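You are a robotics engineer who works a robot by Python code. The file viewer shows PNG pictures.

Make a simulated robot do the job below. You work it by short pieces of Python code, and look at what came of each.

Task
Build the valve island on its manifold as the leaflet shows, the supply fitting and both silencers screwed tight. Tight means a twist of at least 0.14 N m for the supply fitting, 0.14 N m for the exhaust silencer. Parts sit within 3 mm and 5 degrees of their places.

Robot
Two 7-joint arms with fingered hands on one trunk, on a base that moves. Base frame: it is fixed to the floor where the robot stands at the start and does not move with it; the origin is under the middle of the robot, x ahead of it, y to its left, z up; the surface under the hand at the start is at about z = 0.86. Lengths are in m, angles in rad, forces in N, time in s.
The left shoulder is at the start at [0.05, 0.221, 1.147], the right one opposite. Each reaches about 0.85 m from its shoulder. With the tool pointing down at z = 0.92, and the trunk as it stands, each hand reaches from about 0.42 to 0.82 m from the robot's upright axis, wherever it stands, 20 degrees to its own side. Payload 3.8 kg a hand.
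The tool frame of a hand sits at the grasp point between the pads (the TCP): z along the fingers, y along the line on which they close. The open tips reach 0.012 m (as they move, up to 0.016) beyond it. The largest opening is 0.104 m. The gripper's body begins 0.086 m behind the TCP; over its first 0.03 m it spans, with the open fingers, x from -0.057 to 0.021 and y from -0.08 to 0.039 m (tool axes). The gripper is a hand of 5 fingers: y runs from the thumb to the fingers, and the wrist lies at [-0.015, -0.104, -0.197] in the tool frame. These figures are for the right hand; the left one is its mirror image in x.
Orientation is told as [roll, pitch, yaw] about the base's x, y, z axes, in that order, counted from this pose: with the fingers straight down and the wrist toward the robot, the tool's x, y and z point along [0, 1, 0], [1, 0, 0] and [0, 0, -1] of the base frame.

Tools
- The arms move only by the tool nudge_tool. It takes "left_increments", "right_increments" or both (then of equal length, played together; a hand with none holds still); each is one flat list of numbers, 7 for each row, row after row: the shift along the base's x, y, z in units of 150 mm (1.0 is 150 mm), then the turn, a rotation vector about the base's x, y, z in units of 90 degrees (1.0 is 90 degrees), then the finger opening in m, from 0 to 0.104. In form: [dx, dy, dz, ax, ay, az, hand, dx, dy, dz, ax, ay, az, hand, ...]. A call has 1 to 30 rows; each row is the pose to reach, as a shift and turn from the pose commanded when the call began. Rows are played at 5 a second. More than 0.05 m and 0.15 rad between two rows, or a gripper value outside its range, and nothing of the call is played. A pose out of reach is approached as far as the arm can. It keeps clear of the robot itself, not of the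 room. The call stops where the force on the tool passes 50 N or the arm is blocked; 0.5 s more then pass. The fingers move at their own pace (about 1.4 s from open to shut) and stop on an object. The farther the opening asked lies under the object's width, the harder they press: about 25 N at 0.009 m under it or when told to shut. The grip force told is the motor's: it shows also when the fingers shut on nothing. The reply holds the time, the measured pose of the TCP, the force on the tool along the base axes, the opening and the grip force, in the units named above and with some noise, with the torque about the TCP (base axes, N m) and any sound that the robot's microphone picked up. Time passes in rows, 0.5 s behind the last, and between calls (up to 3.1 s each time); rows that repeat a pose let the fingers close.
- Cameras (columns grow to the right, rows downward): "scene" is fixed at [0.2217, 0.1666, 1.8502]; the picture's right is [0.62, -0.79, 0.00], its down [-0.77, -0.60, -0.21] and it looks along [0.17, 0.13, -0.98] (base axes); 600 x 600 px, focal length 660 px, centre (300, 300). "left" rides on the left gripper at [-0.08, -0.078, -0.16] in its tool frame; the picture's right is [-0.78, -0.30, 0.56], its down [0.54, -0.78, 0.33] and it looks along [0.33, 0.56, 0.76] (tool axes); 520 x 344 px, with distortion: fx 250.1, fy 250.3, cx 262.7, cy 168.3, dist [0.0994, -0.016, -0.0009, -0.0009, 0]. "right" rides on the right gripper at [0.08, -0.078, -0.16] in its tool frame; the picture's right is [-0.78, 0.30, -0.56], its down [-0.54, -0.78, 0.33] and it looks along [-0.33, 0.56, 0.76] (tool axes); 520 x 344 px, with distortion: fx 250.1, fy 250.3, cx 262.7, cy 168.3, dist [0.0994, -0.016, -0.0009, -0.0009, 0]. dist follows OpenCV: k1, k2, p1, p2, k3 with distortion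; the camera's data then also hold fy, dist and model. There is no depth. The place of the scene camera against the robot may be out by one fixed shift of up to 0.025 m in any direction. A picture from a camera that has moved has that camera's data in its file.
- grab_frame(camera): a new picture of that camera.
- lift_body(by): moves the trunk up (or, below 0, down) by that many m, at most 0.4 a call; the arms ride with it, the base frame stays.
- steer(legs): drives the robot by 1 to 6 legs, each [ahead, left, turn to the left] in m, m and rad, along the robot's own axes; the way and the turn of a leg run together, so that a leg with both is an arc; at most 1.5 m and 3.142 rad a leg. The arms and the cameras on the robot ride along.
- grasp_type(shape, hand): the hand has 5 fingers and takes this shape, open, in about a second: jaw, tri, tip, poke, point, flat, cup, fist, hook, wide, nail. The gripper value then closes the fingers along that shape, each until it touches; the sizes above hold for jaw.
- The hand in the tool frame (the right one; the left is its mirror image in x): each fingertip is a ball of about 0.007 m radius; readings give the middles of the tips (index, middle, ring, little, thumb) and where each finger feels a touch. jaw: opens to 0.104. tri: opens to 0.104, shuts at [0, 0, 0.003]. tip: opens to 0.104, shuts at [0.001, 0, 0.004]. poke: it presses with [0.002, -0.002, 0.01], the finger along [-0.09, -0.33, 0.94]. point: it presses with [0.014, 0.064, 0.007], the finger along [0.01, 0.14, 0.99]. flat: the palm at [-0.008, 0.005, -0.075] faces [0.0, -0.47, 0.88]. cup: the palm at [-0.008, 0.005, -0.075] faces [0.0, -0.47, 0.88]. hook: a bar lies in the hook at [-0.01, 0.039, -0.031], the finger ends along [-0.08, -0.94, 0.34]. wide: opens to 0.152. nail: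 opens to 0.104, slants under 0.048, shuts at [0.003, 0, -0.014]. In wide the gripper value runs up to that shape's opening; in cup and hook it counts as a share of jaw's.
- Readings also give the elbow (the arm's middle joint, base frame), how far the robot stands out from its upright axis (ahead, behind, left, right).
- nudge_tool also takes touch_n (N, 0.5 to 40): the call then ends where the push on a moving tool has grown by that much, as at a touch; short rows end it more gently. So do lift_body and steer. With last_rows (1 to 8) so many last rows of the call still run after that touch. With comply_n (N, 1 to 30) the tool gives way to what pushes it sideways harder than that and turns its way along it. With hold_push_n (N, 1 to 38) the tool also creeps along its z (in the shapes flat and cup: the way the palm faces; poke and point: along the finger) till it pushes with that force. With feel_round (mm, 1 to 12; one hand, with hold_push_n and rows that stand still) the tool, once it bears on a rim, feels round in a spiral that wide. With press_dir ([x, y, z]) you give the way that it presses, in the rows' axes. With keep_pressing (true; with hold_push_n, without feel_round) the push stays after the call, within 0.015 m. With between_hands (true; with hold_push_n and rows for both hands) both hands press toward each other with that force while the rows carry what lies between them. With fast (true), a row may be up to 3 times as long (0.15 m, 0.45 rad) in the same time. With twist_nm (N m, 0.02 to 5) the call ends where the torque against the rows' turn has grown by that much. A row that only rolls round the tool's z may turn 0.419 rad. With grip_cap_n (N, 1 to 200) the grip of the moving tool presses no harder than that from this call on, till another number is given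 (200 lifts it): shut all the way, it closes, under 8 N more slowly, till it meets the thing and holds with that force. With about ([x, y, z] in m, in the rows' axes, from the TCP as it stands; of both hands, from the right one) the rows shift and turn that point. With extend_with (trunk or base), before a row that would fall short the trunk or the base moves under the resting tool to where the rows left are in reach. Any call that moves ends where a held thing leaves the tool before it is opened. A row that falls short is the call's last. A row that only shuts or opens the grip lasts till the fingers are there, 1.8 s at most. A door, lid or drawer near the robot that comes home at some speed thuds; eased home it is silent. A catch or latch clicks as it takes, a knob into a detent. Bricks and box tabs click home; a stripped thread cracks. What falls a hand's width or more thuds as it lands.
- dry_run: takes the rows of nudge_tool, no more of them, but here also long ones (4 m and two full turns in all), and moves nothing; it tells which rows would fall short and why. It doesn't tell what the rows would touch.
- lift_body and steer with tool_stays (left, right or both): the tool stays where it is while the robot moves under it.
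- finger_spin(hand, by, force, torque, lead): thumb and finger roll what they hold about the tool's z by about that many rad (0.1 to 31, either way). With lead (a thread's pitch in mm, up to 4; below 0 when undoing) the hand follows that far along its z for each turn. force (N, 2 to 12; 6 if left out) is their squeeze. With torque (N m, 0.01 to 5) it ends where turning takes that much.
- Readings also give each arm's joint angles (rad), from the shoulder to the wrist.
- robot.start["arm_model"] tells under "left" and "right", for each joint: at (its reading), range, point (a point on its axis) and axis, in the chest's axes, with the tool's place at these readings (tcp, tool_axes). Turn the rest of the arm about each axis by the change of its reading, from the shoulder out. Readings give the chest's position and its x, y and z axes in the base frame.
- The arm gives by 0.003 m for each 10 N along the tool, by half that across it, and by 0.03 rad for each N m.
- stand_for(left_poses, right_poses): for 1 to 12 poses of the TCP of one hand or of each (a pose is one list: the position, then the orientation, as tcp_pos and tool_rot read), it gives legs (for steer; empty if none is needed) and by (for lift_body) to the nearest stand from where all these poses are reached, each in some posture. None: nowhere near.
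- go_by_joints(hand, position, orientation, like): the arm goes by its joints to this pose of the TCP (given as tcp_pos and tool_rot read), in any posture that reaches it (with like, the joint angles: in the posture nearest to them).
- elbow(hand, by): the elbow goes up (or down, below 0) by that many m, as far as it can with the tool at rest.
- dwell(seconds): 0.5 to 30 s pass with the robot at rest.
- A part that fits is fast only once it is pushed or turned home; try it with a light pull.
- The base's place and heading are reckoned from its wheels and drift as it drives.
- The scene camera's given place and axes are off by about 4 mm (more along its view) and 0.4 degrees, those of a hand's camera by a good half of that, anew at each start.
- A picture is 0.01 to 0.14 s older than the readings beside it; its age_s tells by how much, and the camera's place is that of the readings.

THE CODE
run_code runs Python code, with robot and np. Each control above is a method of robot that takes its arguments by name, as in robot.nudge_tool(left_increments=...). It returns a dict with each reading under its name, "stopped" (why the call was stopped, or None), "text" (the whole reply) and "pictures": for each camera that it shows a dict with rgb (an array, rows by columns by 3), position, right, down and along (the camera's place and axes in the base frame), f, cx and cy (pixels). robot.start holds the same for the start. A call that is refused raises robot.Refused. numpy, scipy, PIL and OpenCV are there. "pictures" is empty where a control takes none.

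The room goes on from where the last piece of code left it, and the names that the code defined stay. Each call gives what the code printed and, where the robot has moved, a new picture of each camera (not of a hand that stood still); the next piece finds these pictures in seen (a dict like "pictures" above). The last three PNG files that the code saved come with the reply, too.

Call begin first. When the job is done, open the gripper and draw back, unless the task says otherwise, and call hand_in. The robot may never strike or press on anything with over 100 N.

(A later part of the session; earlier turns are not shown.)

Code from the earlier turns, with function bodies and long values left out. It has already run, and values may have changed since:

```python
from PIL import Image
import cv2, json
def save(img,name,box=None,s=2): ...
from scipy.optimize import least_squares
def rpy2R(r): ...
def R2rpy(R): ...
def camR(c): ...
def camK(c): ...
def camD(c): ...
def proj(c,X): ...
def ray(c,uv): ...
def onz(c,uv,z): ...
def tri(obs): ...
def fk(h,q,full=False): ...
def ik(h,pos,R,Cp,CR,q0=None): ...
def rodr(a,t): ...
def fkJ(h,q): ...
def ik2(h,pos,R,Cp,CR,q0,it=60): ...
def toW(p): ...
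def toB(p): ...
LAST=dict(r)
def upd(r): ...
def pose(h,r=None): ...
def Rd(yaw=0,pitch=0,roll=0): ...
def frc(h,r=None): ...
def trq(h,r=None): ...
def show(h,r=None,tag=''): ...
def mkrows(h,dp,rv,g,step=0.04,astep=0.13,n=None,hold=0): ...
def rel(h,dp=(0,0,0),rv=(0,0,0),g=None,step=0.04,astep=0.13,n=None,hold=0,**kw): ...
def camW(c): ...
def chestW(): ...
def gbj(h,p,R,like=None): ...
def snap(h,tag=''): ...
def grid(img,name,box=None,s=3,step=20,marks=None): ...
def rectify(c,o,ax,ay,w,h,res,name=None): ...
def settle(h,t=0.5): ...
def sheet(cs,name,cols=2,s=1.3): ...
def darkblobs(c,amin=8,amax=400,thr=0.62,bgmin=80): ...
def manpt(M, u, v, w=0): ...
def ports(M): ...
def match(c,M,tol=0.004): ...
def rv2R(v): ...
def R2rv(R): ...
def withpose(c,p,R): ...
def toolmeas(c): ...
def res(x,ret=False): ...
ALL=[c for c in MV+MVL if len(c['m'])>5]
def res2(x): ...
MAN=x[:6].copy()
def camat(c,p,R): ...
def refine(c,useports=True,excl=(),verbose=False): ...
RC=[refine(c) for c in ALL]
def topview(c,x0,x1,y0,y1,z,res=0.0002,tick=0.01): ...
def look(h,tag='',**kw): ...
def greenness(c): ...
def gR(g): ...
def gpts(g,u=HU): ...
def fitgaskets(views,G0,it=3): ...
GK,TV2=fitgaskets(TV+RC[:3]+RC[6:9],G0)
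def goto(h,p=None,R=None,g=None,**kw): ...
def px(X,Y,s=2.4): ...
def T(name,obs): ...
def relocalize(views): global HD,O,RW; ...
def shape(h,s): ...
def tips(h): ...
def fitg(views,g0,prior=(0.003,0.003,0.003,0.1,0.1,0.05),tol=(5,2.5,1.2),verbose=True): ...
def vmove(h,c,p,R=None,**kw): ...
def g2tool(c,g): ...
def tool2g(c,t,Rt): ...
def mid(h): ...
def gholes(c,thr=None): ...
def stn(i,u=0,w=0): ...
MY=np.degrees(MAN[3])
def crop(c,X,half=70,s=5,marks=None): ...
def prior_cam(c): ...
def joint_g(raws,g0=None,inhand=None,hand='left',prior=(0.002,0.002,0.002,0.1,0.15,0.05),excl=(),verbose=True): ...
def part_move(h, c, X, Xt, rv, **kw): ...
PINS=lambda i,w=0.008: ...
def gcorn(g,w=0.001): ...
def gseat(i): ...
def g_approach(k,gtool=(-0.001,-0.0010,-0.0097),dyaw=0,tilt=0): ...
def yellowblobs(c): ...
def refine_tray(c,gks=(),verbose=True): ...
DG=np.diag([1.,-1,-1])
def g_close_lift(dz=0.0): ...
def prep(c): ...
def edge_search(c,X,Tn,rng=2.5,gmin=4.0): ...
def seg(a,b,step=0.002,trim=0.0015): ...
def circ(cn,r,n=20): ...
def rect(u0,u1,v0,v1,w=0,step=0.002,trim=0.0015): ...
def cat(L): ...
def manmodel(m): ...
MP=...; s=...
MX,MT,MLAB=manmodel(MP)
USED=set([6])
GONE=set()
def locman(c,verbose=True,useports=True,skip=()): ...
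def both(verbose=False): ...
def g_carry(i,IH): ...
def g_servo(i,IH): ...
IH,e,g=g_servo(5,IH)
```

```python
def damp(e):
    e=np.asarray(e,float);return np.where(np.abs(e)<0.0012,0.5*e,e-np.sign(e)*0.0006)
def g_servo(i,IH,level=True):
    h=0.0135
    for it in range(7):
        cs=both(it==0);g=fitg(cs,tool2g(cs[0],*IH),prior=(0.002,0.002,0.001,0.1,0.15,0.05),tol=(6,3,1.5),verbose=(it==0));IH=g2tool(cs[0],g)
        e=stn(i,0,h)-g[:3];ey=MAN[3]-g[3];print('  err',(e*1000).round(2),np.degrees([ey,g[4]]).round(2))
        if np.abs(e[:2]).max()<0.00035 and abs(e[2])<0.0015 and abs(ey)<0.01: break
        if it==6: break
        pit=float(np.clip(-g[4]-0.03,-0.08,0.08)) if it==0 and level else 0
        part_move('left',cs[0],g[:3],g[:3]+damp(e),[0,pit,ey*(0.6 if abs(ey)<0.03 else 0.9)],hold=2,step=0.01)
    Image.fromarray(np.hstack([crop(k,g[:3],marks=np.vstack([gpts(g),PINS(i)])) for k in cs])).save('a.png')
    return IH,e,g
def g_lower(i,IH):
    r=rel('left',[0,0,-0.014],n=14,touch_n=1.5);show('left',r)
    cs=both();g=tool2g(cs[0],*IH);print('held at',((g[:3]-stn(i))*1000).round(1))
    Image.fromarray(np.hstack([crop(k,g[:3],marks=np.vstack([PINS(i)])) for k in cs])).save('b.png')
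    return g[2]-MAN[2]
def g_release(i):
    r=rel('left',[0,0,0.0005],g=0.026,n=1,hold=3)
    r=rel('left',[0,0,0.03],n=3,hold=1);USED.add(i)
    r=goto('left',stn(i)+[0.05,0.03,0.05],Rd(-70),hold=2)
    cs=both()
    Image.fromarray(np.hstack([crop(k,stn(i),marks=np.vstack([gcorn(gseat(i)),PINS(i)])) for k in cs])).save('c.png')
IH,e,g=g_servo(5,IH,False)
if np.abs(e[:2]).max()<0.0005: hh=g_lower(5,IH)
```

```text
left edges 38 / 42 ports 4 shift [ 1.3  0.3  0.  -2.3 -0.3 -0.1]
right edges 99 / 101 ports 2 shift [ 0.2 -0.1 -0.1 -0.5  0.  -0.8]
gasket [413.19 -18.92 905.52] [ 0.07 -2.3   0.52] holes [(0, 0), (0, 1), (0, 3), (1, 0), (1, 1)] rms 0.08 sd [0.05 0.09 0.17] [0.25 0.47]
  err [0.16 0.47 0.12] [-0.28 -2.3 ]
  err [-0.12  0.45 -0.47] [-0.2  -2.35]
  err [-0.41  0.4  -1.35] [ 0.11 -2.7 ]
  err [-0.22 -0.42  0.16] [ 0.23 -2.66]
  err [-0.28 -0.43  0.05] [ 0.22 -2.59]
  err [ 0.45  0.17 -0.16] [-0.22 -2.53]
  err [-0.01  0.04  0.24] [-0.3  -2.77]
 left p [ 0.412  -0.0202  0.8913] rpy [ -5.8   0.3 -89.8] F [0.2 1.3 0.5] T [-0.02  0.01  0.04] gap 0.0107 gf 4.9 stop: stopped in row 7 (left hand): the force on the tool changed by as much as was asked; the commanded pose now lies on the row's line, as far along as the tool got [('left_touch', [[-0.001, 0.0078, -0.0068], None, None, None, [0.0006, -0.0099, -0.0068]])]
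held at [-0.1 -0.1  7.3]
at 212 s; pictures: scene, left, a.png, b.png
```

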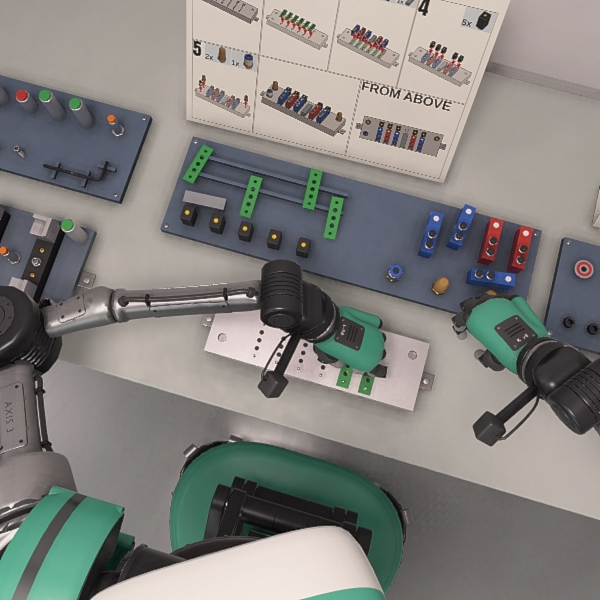

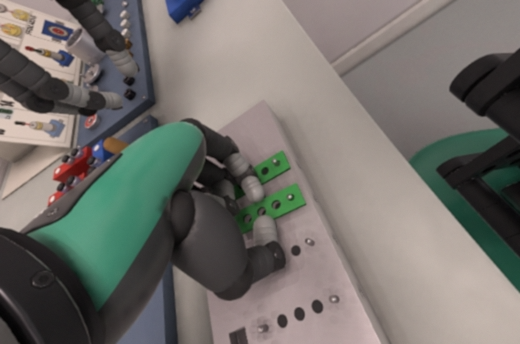

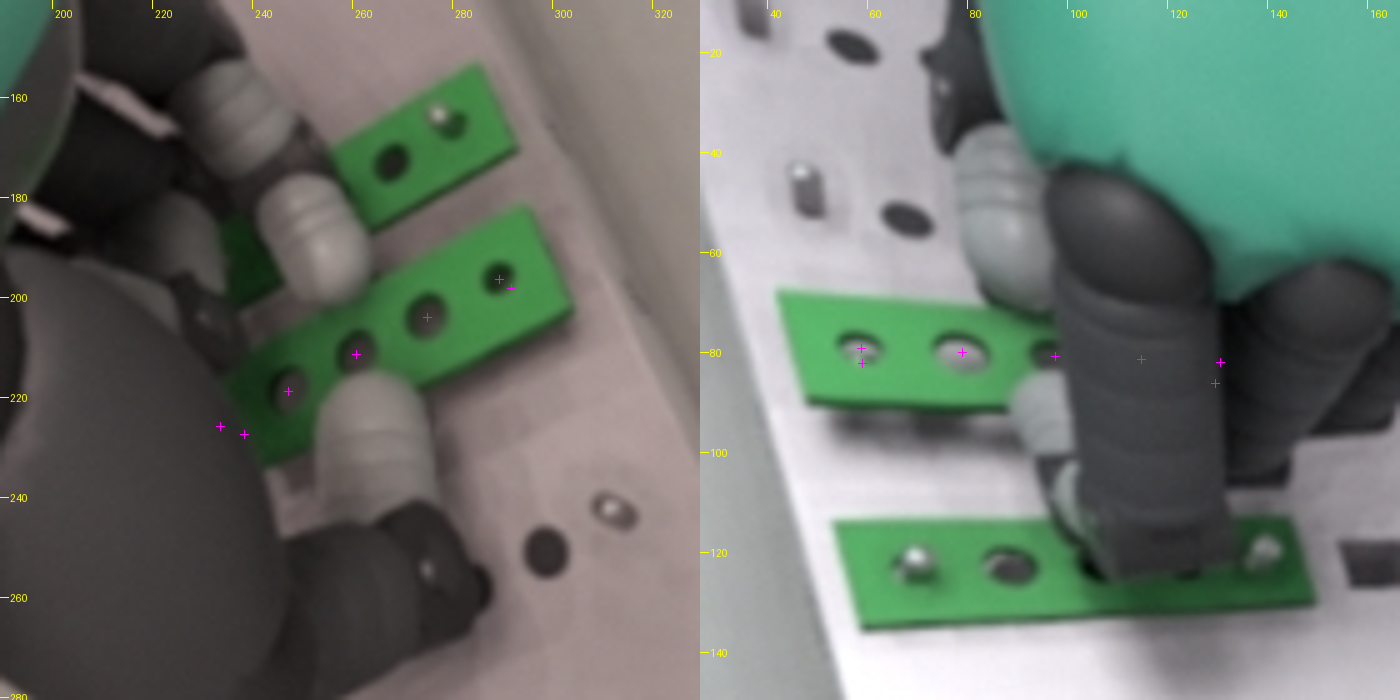

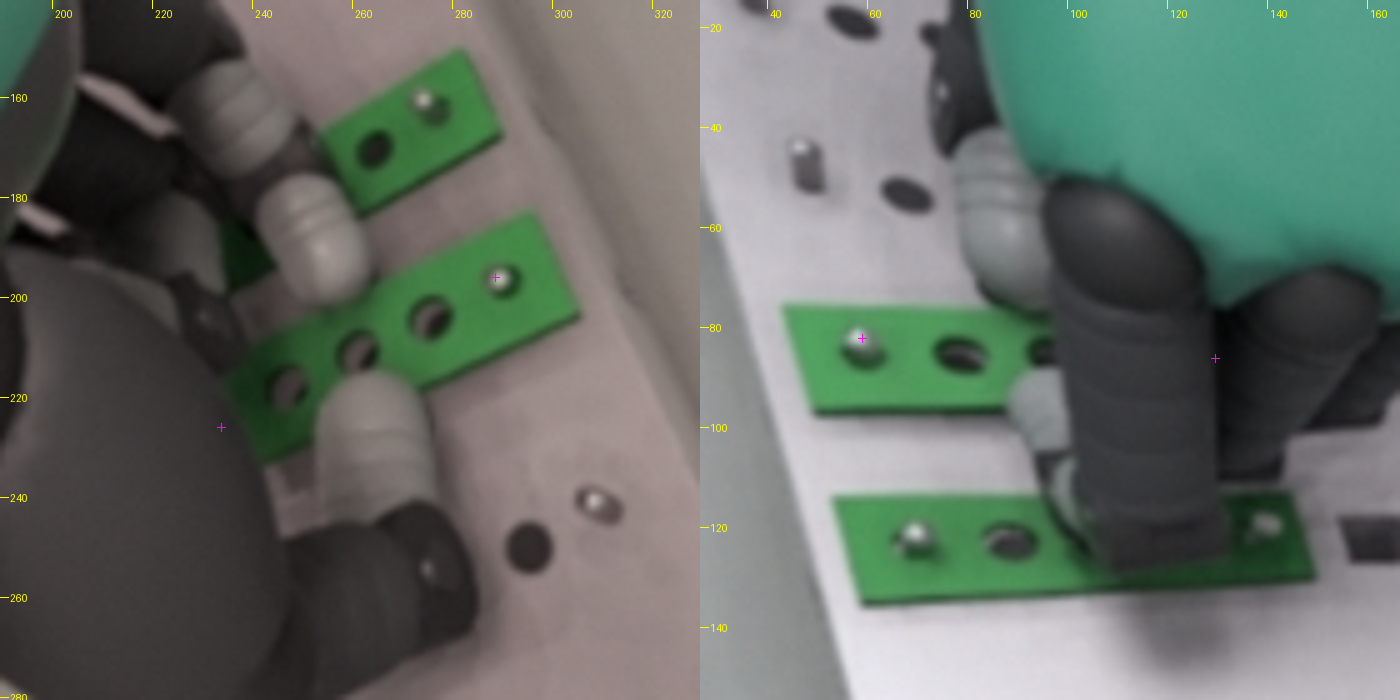

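```python
r=rel('left',[0,0,-0.005],n=8,touch_n=2.5);show('left',r)
cs=both();g=tool2g(cs[0],*IH);print('held at',((g[:3]-stn(5))*1000).round(1))
Image.fromarray(np.hstack([crop(k,g[:3],marks=np.vstack([PINS(5),gcorn(gseat(5))])) for k in cs])).save('b.png')
```

```text
left p [ 0.4108 -0.0196  0.8888] rpy [ -5.8   0.3 -89.8] F [ 1.3 -0.1  1. ] T [0.03 0.03 0.03] gap 0.0108 gf 5.0 stop: stopped in row 5 (left hand): the force on the tool changed by as much as was asked; the commanded pose now lies on the row's line, as far along as the tool got [('left_touch', [[-0.0002, 0.0085, -0.0083], None, None, None, [0.0011, -0.0103, -0.0065]])]
held at [-0.3 -0.1  6.3]
at 213 s; pictures: scene, b.png
```

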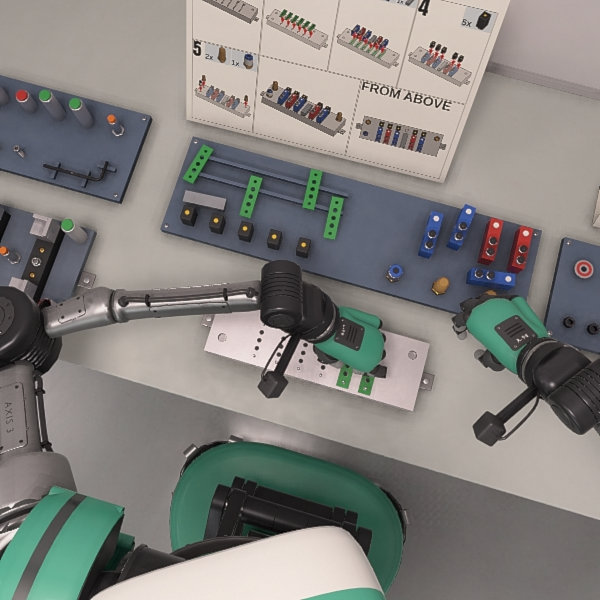

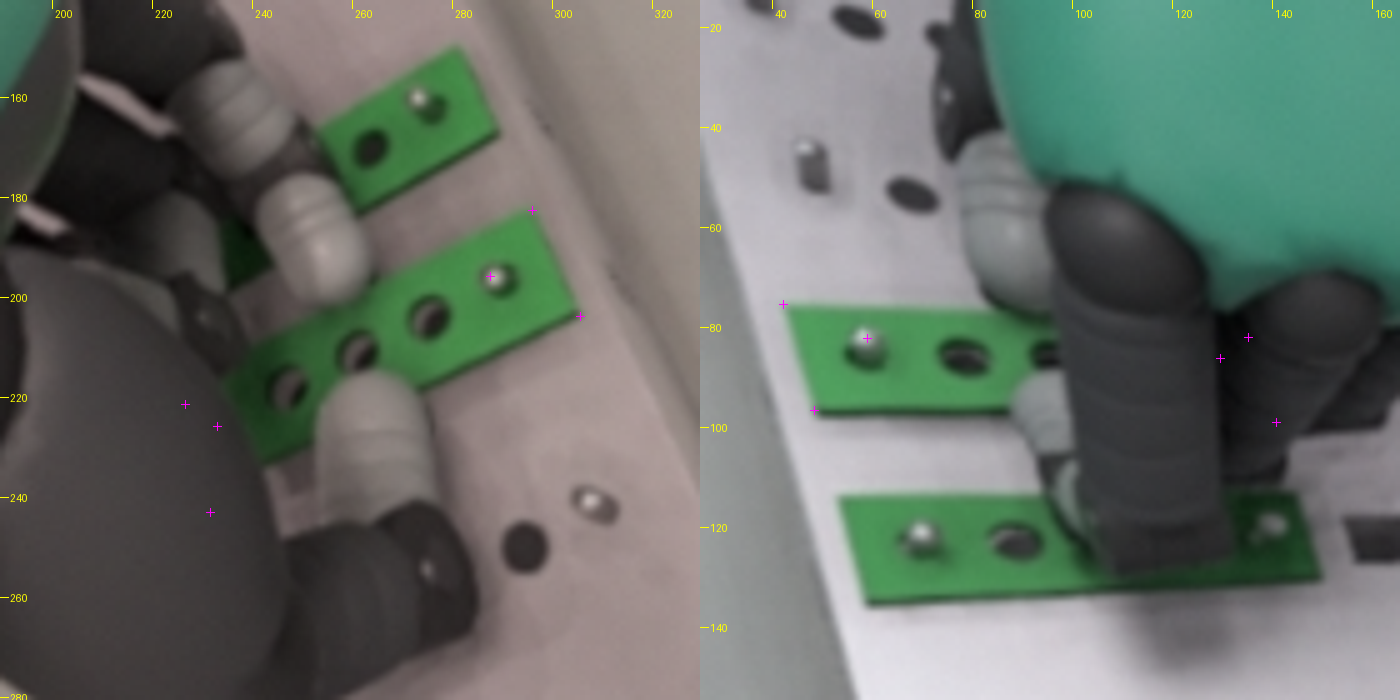

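```python
def gmodel(c,g):
    R=gR(g);cl=(c['position']-g[:3])@R;L=[]
    for ax,sg in ((0,1),(0,-1),(1,1),(1,-1)):
        hx=(0.032,0.009)
        w=0.001
        if sg*cl[ax]>hx[ax]: continue   # side face visible: ambiguous edge
        a=[0,0,w];b=[0,0,w];a[ax]=b[ax]=sg*hx[ax];a[1-ax]=-hx[1-ax];b[1-ax]=hx[1-ax];L.append(seg(a,b,0.0015))
    for u in (-0.012,0,0.012):
        X,Tn=circ((u,0,0.001),0.00325,20);d=X-[u,0,0.001];v=cl-[u,0,0];v[2]=0;v/=np.linalg.norm(v)
        k=(d@v)/0.00325>-0.1;L.append((X[k],Tn[k]))
    return cat(L)
def fit_edges(cs,g0,model,prior,rngs=((3,2),(2,1),(1.5,1)),verbose=True,gate=None,sig=0.3,gmin=4):
    g0=np.array(g0,float);g=g0.copy();prior=np.array(prior,float)
    for rng,fs in rngs:
        E=[]
        for c in cs:
            X,Tn=model(c,g);R=gR(g);q,n,ok,b=edge_search(c,X@R.T+g[:3],Tn@R.T,rng,gmin)
            if gate is not None: ok&=gate(c,q,n)
            E.append((X[ok],q[ok],n[ok]))
        def f(x):
            R=gR(x)
            return np.concatenate([((proj(c,X@R.T+x[:3])-q)*n).sum(1)/sig for c,(X,q,n) in zip(cs,E) if len(X)]+[(x-g0)/prior])
        s=least_squares(f,g,x_scale=1e-3,loss='cauchy',f_scale=fs);g=s.x
    sd=np.sqrt(np.diag(np.linalg.inv(s.jac.T@s.jac+1e-6*np.eye(6))))*1.5
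    if verbose: print('fit',(g[:3]*1000).round(2),np.degrees(g[3:]).round(2),'n',[len(e[0]) for e in E],'in',(np.abs(s.fun[:-6])<1.5).sum(),'sd',(sd[:3]*1000).round(2),np.degrees(sd[3:]).round(2))
    return g,E
def pix(c,q):
    q=q.astype(np.float32);return cv2.remap(prep(c),q[:,0][None],q[:,1][None],cv2.INTER_LINEAR,borderMode=cv2.BORDER_REPLICATE)[0]
def ggate(c,q,n):
    def isg(p): return ((p[:,1]-(p[:,0]+p[:,2])/2)/(p.sum(1)+30)>0.1)&(p[:,1]-p[:,2]>0.8*(p[:,1]-p[:,0]))
    return isg(pix(c,q+1.8*n))^isg(pix(c,q-1.8*n))
def showfit(cs,g,E,name='a.png',half=60,s=6,extra=None):
    from PIL import ImageDraw
    out=[]
    for c,(X,q,n) in zip(cs,E):
        u,v=proj(c,g[:3])[0];u=int(np.clip(u,half,520-half));v=int(np.clip(v,half,344-half));box=(u-half,v-half,u+half,v+half)
        im=grid(c['rgb'],None,box,s,marks=None if extra is None else proj(c,extra));d=ImageDraw.Draw(im)
        if len(X):
          for a,b in zip(proj(c,X@gR(g).T+g[:3]),q):
            P_=(a+0.5-box[:2])*s;d.ellipse([P_[0]-1,P_[1]-1,P_[0]+1,P_[1]+1],fill='yellow' if np.linalg.norm(a-b)<0.6 else 'red')
        out.append(np.array(im))
    Image.fromarray(np.hstack(out)).save(name)
g,E=fit_edges(cs,np.r_[stn(5,0,0.006),MAN[3],-0.15,0],gmodel,(0.002,0.002,0.003,0.1,0.2,0.2),gate=ggate)
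print((gpts(g)[[0,4]]-np.array(PINS(5,0)))*1000);showfit(cs,g,E)
```

```text
fit [413.16 -18.83 896.89] [-0.12 -5.56  0.45] n [41, 39] in 78 sd [0.08 0.13 0.21] [0.36 0.63 1.36]
[[-0.0777 -0.4281  2.4223]
 [-0.3035 -0.3415  7.0745]]
at 213 s; pictures: a.png
```

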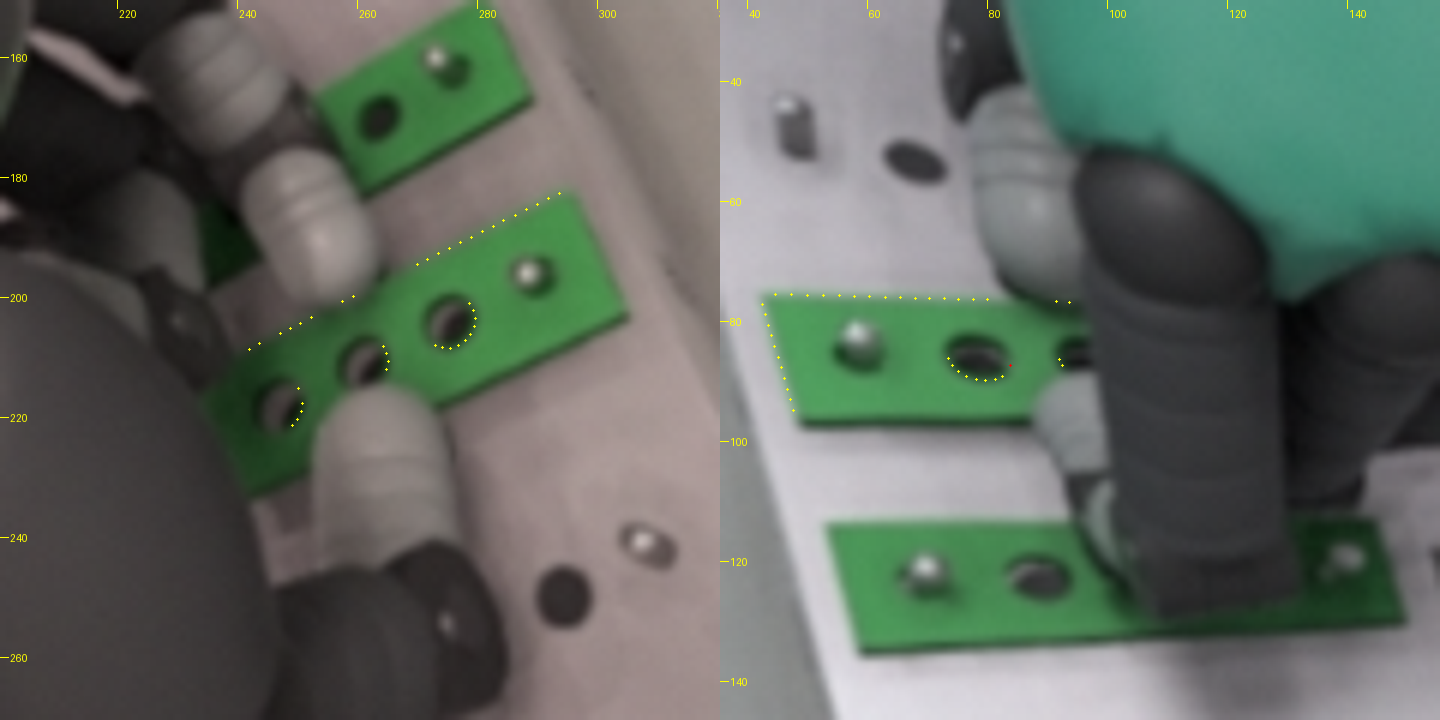

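```python
r=rel('left',[0.0003,0.0003,0],hold=1)
r=rel('left',[0,0,-0.003],n=6,touch_n=2.5);show('left',r)
cs=both();g,E=fit_edges(cs,g,gmodel,(0.002,0.002,0.003,0.1,0.2,0.2),gate=ggate);print((gpts(g)[[0,4]]-np.array(PINS(5,0)))*1000)
g_release(5)
cs=both();g,E=fit_edges(cs,gseat(5),gmodel,(0.002,0.002,0.003,0.1,0.2,0.2),gate=ggate);print((gpts(g)[[0,4]]-np.array(PINS(5,0)))*1000)
```

```text
left p [ 0.4116 -0.02    0.8865] rpy [ -5.8   0.3 -89.8] F [-0.4  0.5  0.7] T [-0.01  0.02  0.  ] gap 0.0108 gf 5.0 stop: None [('left_touch', [[0.0004, 0.0089, -0.0085], None, None, None, [0.0005, -0.0099, -0.0078]])]
fit [413.16 -18.8  894.41] [ 0.31 -1.13  3.07] n [49, 29] in 76 sd [0.11 0.14 0.26] [0.47 0.77 1.21]
[[-0.1847 -0.5801  1.7949]
 [-0.1943 -0.133   2.7374]]
fit [413.11 -18.39 893.68] [-0.68  0.06 -1.27] n [82, 81] in 162 sd [0.08 0.06 0.09] [0.17 0.27 0.96]
[[-0.2373  0.249   1.5671]
 [-0.2403 -0.1336  1.5134]]
at 219 s; pictures: scene, left, c.png
```

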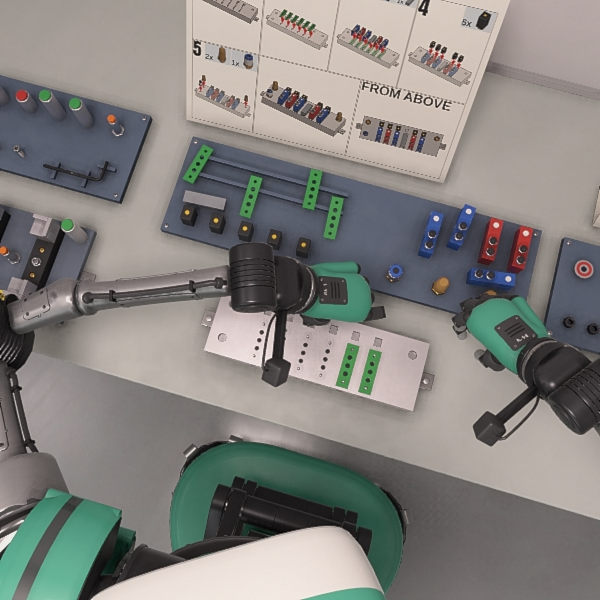

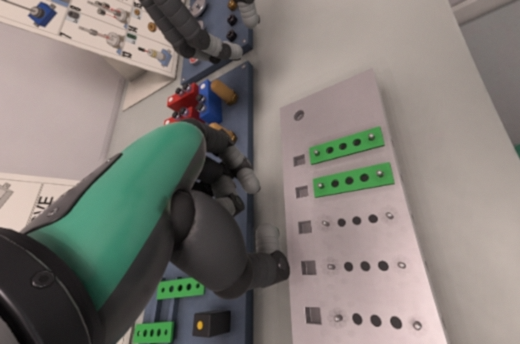

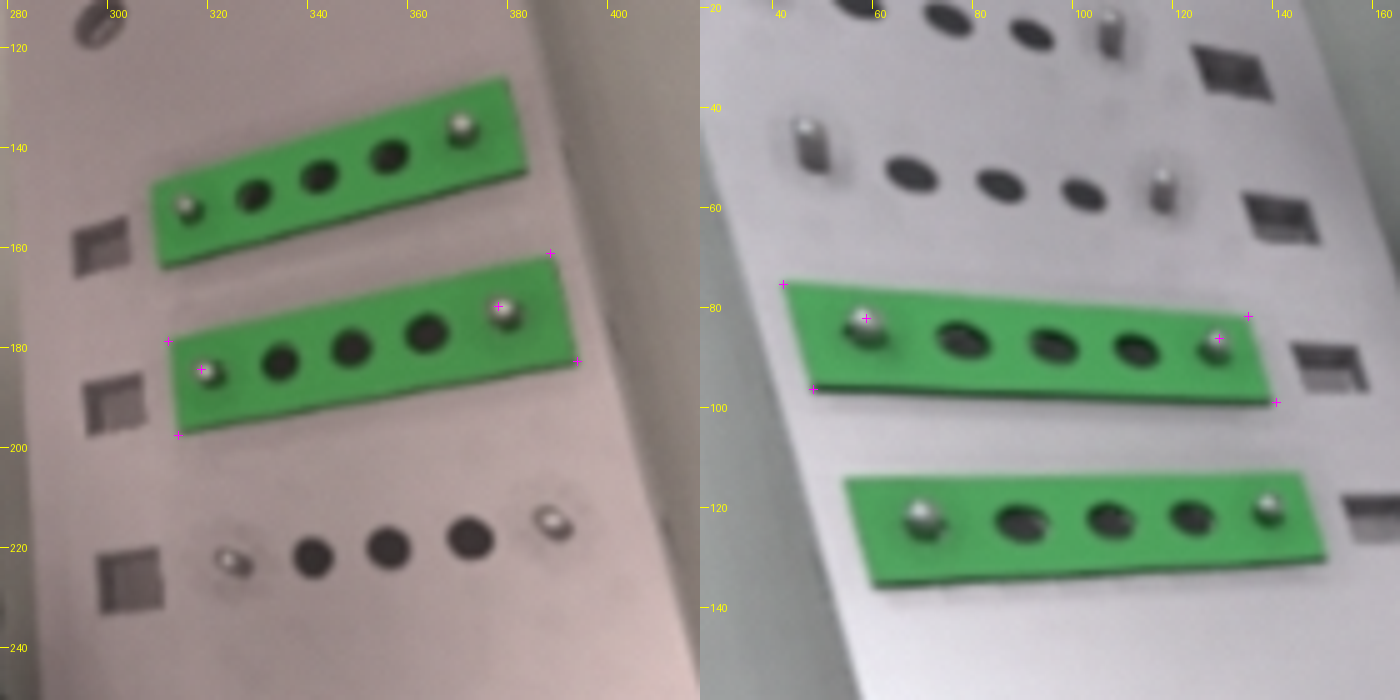

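```python
GLEFT=[0,1,3,4]
def g_approach(k,gtool=(-0.001,-0.0008,-0.0097),dyaw=0,tilt=0):
    g=GK[k].copy();yw=np.degrees(g[3])-90+dyaw
    Rt=rv2R(gR([0,0,0,g[3],0,0])[:,1]*np.radians(tilt))@Rd(yw);gtool=np.array(gtool)
    p=g[:3]-Rt@gtool
    p0=pose('left')[0]
    if p0[2]<0.94: rel('left',[0,0,0.945-p0[2]])
    goto('left',p+[0,0,0.065],Rt,g=0.028)
    goto('left',p+[0,0,0.02],Rt,hold=2)
    for dz in (0.007,0,0,0):
        c=refine_tray(snap('left'),GLEFT,False);g=fitg([c],g,prior=(0.003,0.003,0.0002,0.05,0.004,0.005),verbose=False);g[2]=GK[k][2]
        print('in tool',(g2tool(c,g)[0]*1000).round(1))
        d=g[:3]-Rt@gtool+[0,0,dz]-c['tp']
        if dz==0 and np.abs(d).max()<0.0007: break
        r=rel('left',damp(d),R2rv(Rt@c['tR'].T)*(dz>0),step=0.005,hold=2,touch_n=3)
        if r['stopped']: show('left',r);break
    c=refine_tray(snap('left'),GLEFT);g=fitg([c],g,prior=(0.003,0.003,0.0002,0.05,0.004,0.005));t=g2tool(c,g)[0];print('in tool',(t*1000).round(1),c['tp'],LAST['left_joint angles'])
    Image.fromarray(crop(c,g[:3],marks=gpts(g))).save('b.png')
    return np.abs(t-gtool).max()<0.0012 and not r['stopped']
ok=g_approach(3,gtool=(0.0,-0.0008,-0.0097))
if ok: IH=g_close_lift();GLEFT.remove(3)
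```

```text
in tool [-1.8 -0.5 11.3]
in tool [ 0.4 -1.6 -3.3]
in tool [ 0.6 -0.9 -8.7]
in tool [-0.7 -1.1 -9.1]
tray marks 6 rms 0.06 [ 1.3  0.9  0.  -0.3 -0.2 -0.3]
gasket [660.62 103.87 884.57] [ 3.72 -0.23 -0.  ] holes [(0, 0), (0, 1), (0, 2), (0, 3)] rms 0.04 sd [0.11 0.11 0.19] [0.24 0.21]
in tool [ 0.1 -1.2 -9.5] [0.6606 0.1027 0.8751] [1.422, 0.433, -1.183, 0.908, 1.789, -1.316, -1.155]
 left p [0.6595 0.1024 0.8746] rpy [ -0.1  -0.2 -86.3] F [0.1 0.1 1.6] T [ 0.03 -0.03  0.02] gap 0.0117 gf 5.4 stop: None [('left_touch', [[0.0003, 0.0082, -0.0083], None, None, None, [0.0005, -0.0103, -0.008]])]
 left p [0.6609 0.1024 0.9064] rpy [ -0.1  -0.2 -86.3] F [-0.3  1.3 -0.5] T [-0.03  0.01  0.01] gap 0.0115 gf 5.1 stop: None [('left_touch', [[-0.0005, 0.0082, -0.007], None, None, None, [0.0012, -0.0105, -0.0075]])]
gasket [659.71 103.97 915.49] [ 4.83 -4.71 -0.19] holes [(0, 0), (0, 1), (0, 3)] rms 0.06 sd [0.26 0.24 0.48] [0.44 0.82]
[-0.0004 -0.0014 -0.0087]
at 229 s; pictures: scene, left, b.png, a.png
```

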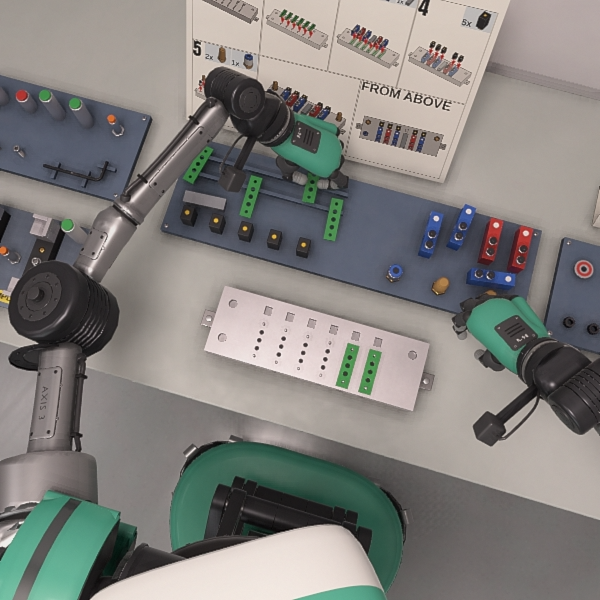

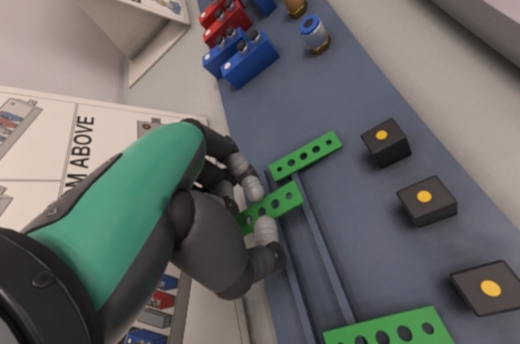

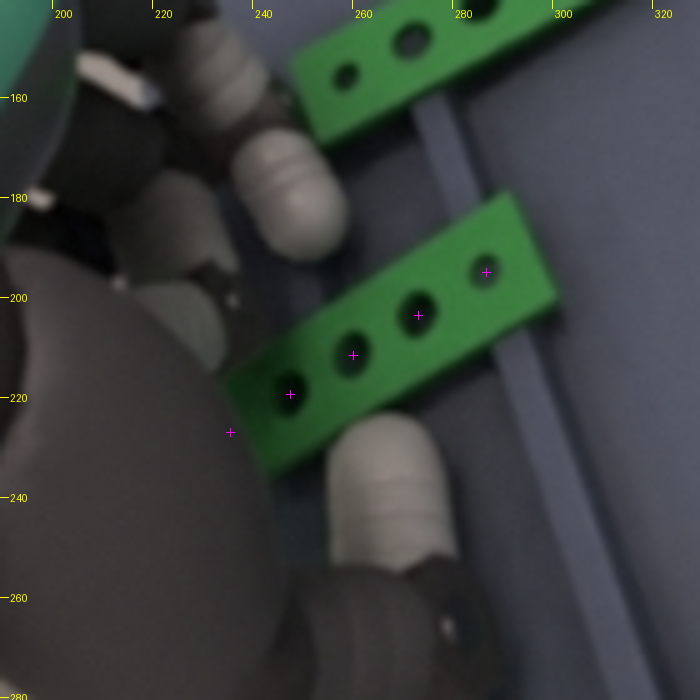

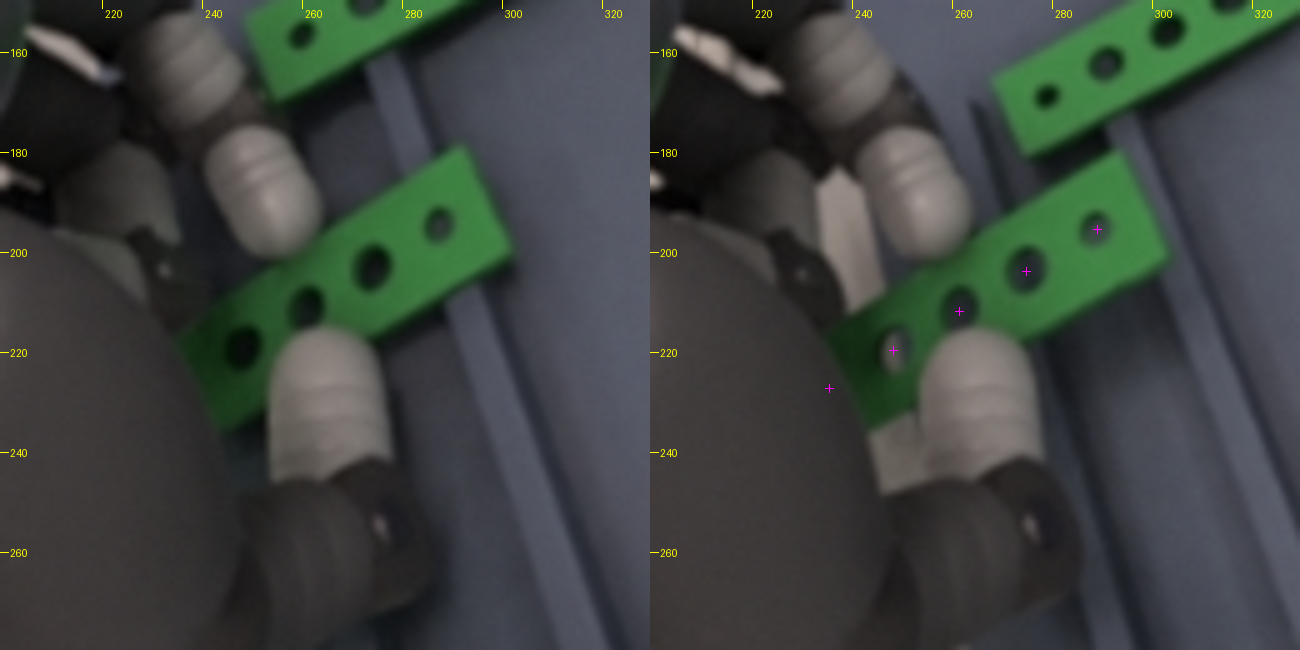

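```python
def g_seat(i,IH):
    r=rel('left',[0,0,-0.011],n=11,touch_n=2.0);show('left',r)
    for it in range(4):
        cs=both();g0=tool2g(cs[0],*IH)
        g,E=fit_edges(cs,g0,gmodel,(0.002,0.002,0.003,0.1,0.2,0.1),gate=ggate);IH=g2tool(cs[0],g)
        d=gpts(g)[[0,4]]-np.array(PINS(i,0));print((d*1000).round(2).tolist())
        showfit(cs,g,E,'b.png',extra=PINS(i))
        if d[:,2].max()<0.0045 and np.abs(d[:,:2]).max()<0.001: return True
        if np.abs(d[:,:2]).max()>0.0013: return False
        rel('left',[-0.6*d[:,0].mean(),-0.6*d[:,1].mean(),0],hold=1)
        r=rel('left',[0,0,-min(0.004,d[:,2].mean()-0.002)],n=6,touch_n=2.5);show('left',r)
    return False
def g_place(i,IH):
    g_carry(i,IH)
    IH,e,g=g_servo(i,IH)
    if np.abs(e[:2]).max()>0.0006: print('not aligned');return IH,False
    if not g_seat(i,IH): print('not seated');return IH,False
    g_release(i)
    cs=both();g,E=fit_edges(cs,gseat(i),gmodel,(0.002,0.002,0.003,0.1,0.2,0.2),gate=ggate);print('final',((gpts(g)[[0,4]]-np.array(PINS(i,0)))*1000).round(2).tolist())
    return IH,True
IH,ok=g_place(4,IH)
```

```text
left edges 40 / 41 ports 7 shift [ 1.3  0.5  0.5 -1.1 -0.5 -1.3]
right edges 127 / 131 ports 2 shift [ 0.7  0.9  0.1 -1.2  1.5 -1.4]
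gasket [413.31  13.89 922.64] [ 0.58 -1.4  -0.22] holes [(0, 0), (0, 1), (0, 3), (1, 0), (1, 1)] rms 0.13 sd [0.05 0.11 0.23] [0.37 0.78]
  err [  0.17   0.66 -17.  ] [-0.8 -1.4]
  err [-2.42  0.35 -0.99] [ 1.3  -3.06]
  err [-0.41  1.01 -0.7 ] [ 1.02 -2.77]
  err [-0.46 -0.33 -0.11] [ 0.26 -2.93]
  err [-0.46 -0.32 -0.07] [ 0.35 -2.96]
  err [ 0.26  0.03 -0.79] [-0.38 -3.19]
 left p [0.4134 0.0124 0.8926] rpy [ -6.4  -0.1 -88.8] F [-0.1  1.1 -1.1] T [ 0.    0.01 -0.03] gap 0.0114 gf 5.3 stop: stopped in row 6 (left hand): the force on the tool changed by as much as was asked; the commanded pose now lies on the row's line, as far along as the tool got [('left_touch', [[0.0012, 0.0076, -0.008], None, None, None, [0.0015, -0.0093, -0.0074]])]
fit [412.86  13.89 901.24] [-0.55 -2.29 -0.45] n [37, 30] in 66 sd [0.1  0.12 0.18] [0.38 0.59 1.31]
[[-0.6, -0.53, 8.14], [-0.64, -0.8, 10.06]]
 left p [0.411  0.0136 0.8903] rpy [ -6.4  -0.1 -88.7] F [ 1.9 -0.1  0.7] T [-0.    0.02 -0.01] gap 0.0114 gf 4.9 stop: None [('left_touch', [[0.0008, 0.008, -0.0064], None, None, None, [0.0023, -0.0096, -0.0066]])]
fit [413.2   13.98 897.15] [-0.34 -4.39 -0.74] n [37, 38] in 70 sd [0.08 0.15 0.23] [0.4  0.67 1.54]
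[[-0.21, -0.52, 3.17], [-0.35, -0.62, 6.84]]
 left p [0.4119 0.013  0.8876] rpy [ -6.4  -0.1 -88.8] F [0.  0.6 0.1] T [ 0.02 -0.01 -0.01] gap 0.0113 gf 4.8 stop: None [('left_touch', [[0.0015, 0.0079, -0.0067], None, None, None, [0.0009, -0.0104, -0.0069]])]
fit [413.37  15.63 894.24] [ 0.9  -4.27 -0.44] n [45, 41] in 84 sd [0.08 0.11 0.19] [0.36 0.59 1.23]
[[-0.04, 0.6, 0.31], [-0.18, 1.54, 3.88]]
not seated
at 243 s; pictures: scene, right, left, a.png, b.png
```

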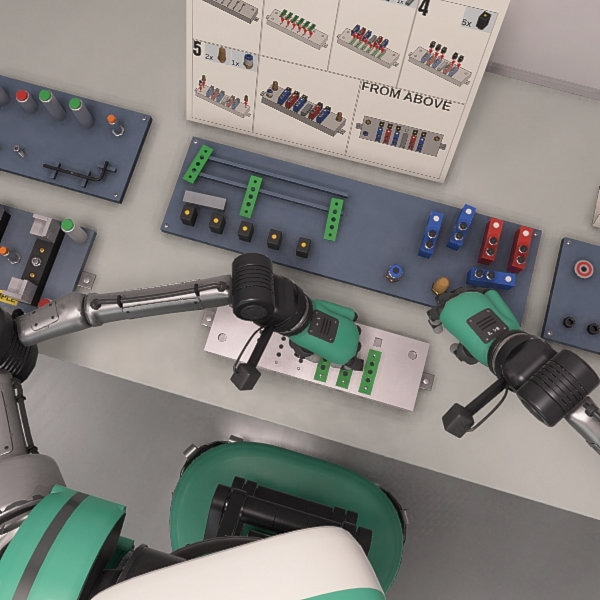

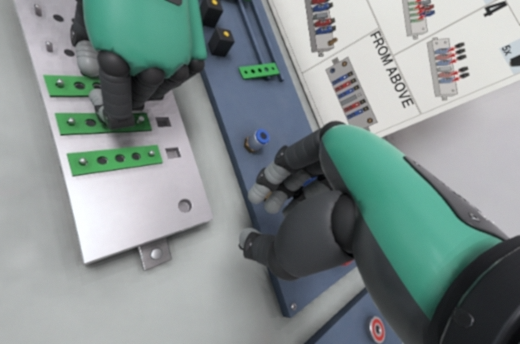

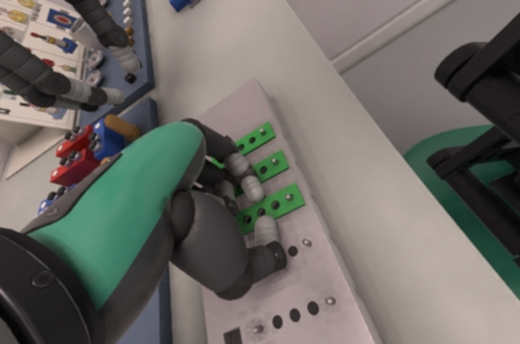

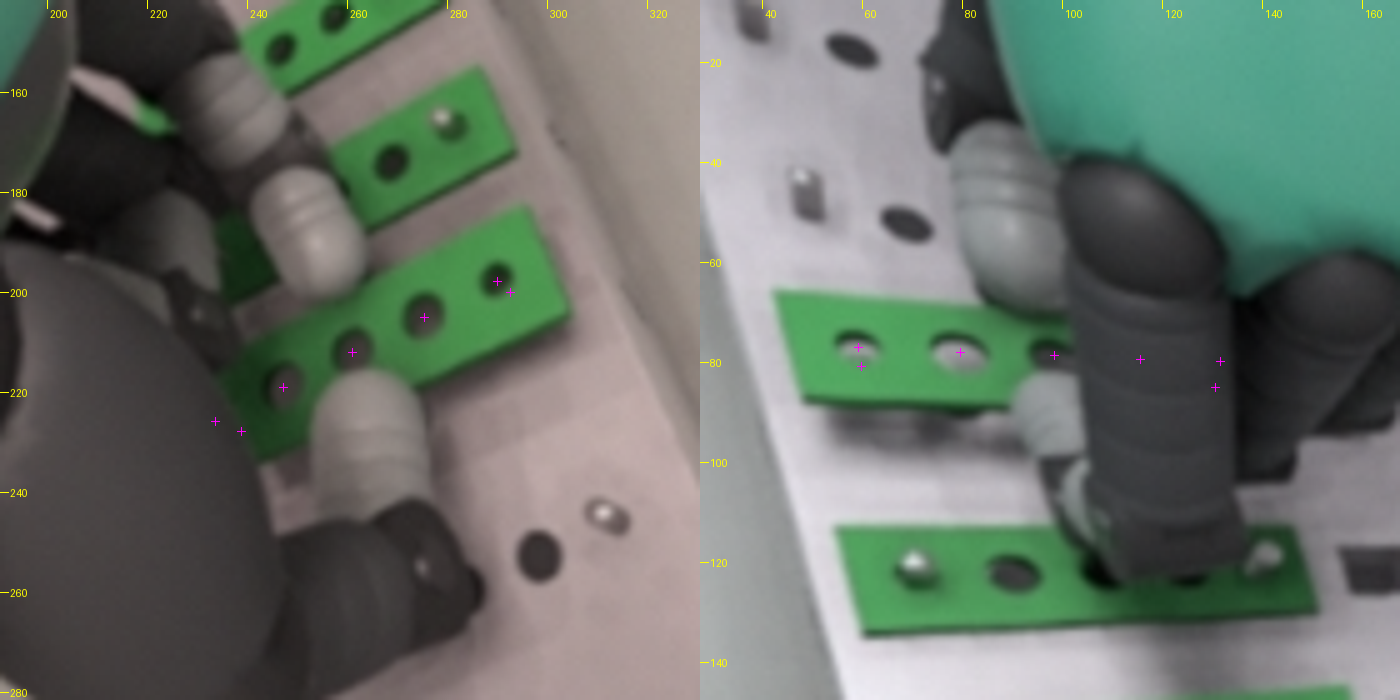

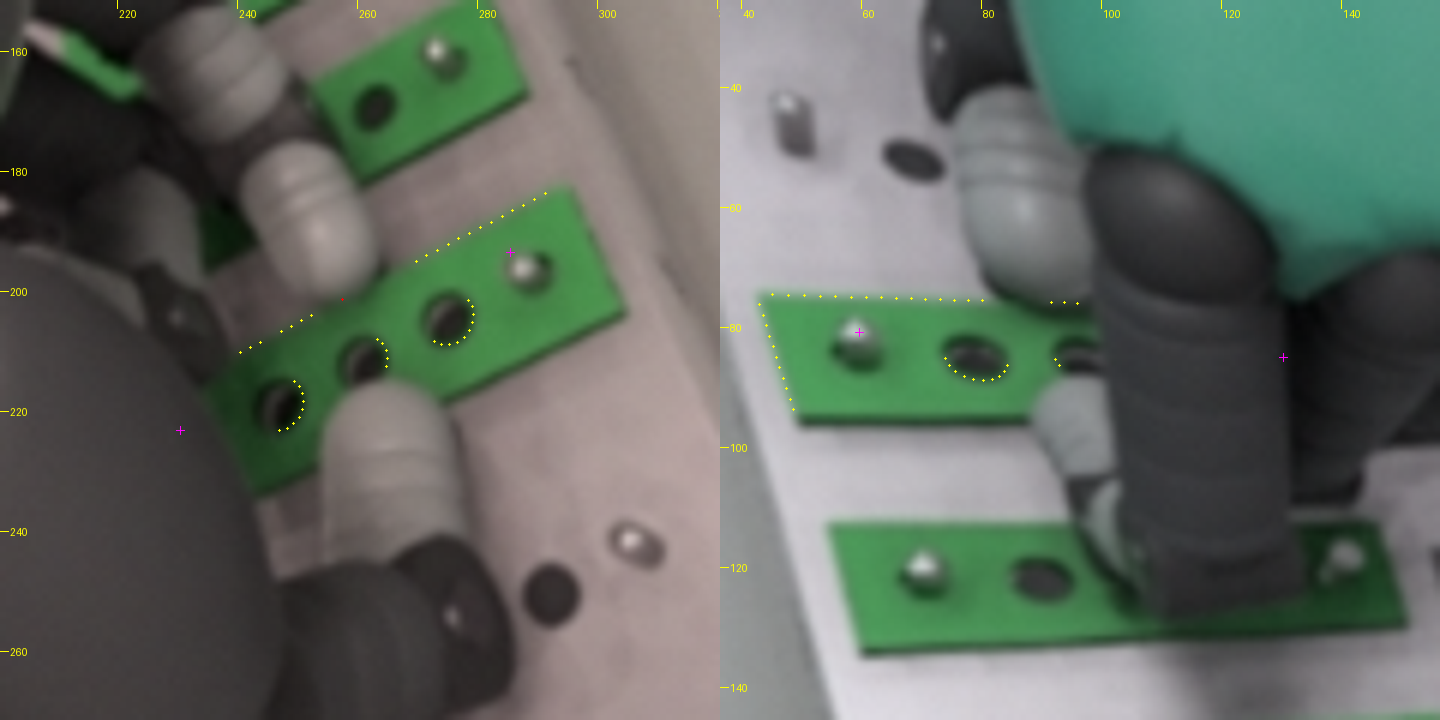

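```python
def locman(c,verbose=True,useports=True,skip=()):
    p=prior_cam(c);p['lin']=prep(c)
    m=[a for a in match(p,MAN,0.005) if a[0]//3+1 not in USED and a[0]//3+1 not in skip] if useports else []
    PP=ports(MAN)[[a[0] for a in m]];PU=np.array([a[1] for a in m])
    keep=~np.isin(MLAB,list(GONE))
    K=lambda d: camat(p,p['tp']+d[:3],rv2R(d[3:])@p['tR'])
    starts=[np.zeros(6)]
    if len(m)>=2:
        starts=[least_squares(lambda d:np.r_[(proj(K(d),PP)-PU).ravel()/0.15,d[:3]/0.0007,d[3:]/0.002],np.zeros(6),x_scale=1e-3,loss='soft_l1').x]
    else:
        starts+=[np.r_[a,0,0,0] for a in ([.0013,0,0],[-.0013,0,0],[0,.0013,0],[0,-.0013,0])]
    best=None
    for d in starts:
        cc=K(d)
        for rng,fs in ((2.5,2),(2.0,1.5),(1.5,1)):
            q,n,ok,b=edge_search(cc,MX,MT,rng);ok&=keep
            def f(d):
                k=K(d)
                o=[((proj(k,MX[ok])-q[ok])*n[ok]).sum(1)/0.3 if ok.any() else np.zeros(0)]
                if m: o+=[(proj(k,PP)-PU).ravel()/0.15]*3
                return np.concatenate(o+[d[:3]/0.0007,d[3:]/0.002])
            s=least_squares(f,d,x_scale=1e-3,loss='cauchy',f_scale=fs,max_nfev=12);d=s.x;cc=K(d)
        sc=np.exp(-0.5*s.fun[:ok.sum()]**2).sum()-0.5*(s.fun[-6:]**2).sum()
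        if best is None or sc>best[0]: best=(sc,cc,d,(np.abs(s.fun[:ok.sum()])<1.5).sum(),ok.sum())
    sc,cc,d,ni,no=best
    if verbose: print(c['h'],'edges',ni,'/',no,'ports',len(m),'shift',(d*1000).round(1))
    return cc
cs=both(True);g,E=fit_edges(cs,np.r_[stn(4,0,0.003),MAN[3],-0.05,0],gmodel,(0.002,0.002,0.003,0.1,0.2,0.1),gate=ggate)
d=gpts(g)[[0,4]]-np.array(PINS(4,0));print((d*1000).round(2).tolist())
if d[:,2].max()<0.0055 and np.abs(d[:,:2]).max()<0.001:
    g_release(4)
    cs=both();g,E=fit_edges(cs,gseat(4),gmodel,(0.002,0.002,0.003,0.1,0.2,0.2),gate=ggate);print('final',((gpts(g)[[0,4]]-np.array(PINS(4,0)))*1000).round(2).tolist())
```

```text
left edges 39 / 40 ports 1 shift [ 0.3  0.5  0.9 -2.6 -0.  -0.1]
right edges 121 / 127 ports 0 shift [ 0.6  1.   0.2 -3.3 -0.1 -1.7]
fit [413.09  14.56 895.53] [ 1.04 -3.42 -0.38] n [47, 30] in 75 sd [0.1  0.11 0.19] [0.36 0.58 1.32]
[[-0.35, -0.52, 1.96], [-0.44, 0.53, 4.82]]
fit [413.37  14.9  893.77] [-0.1   0.08 -1.33] n [83, 85] in 168 sd [0.07 0.06 0.09] [0.16 0.27 0.98]
final [[-0.1, 0.3, 1.66], [-0.1, 0.4, 1.59]]
at 248 s; pictures: scene, left, c.png
```

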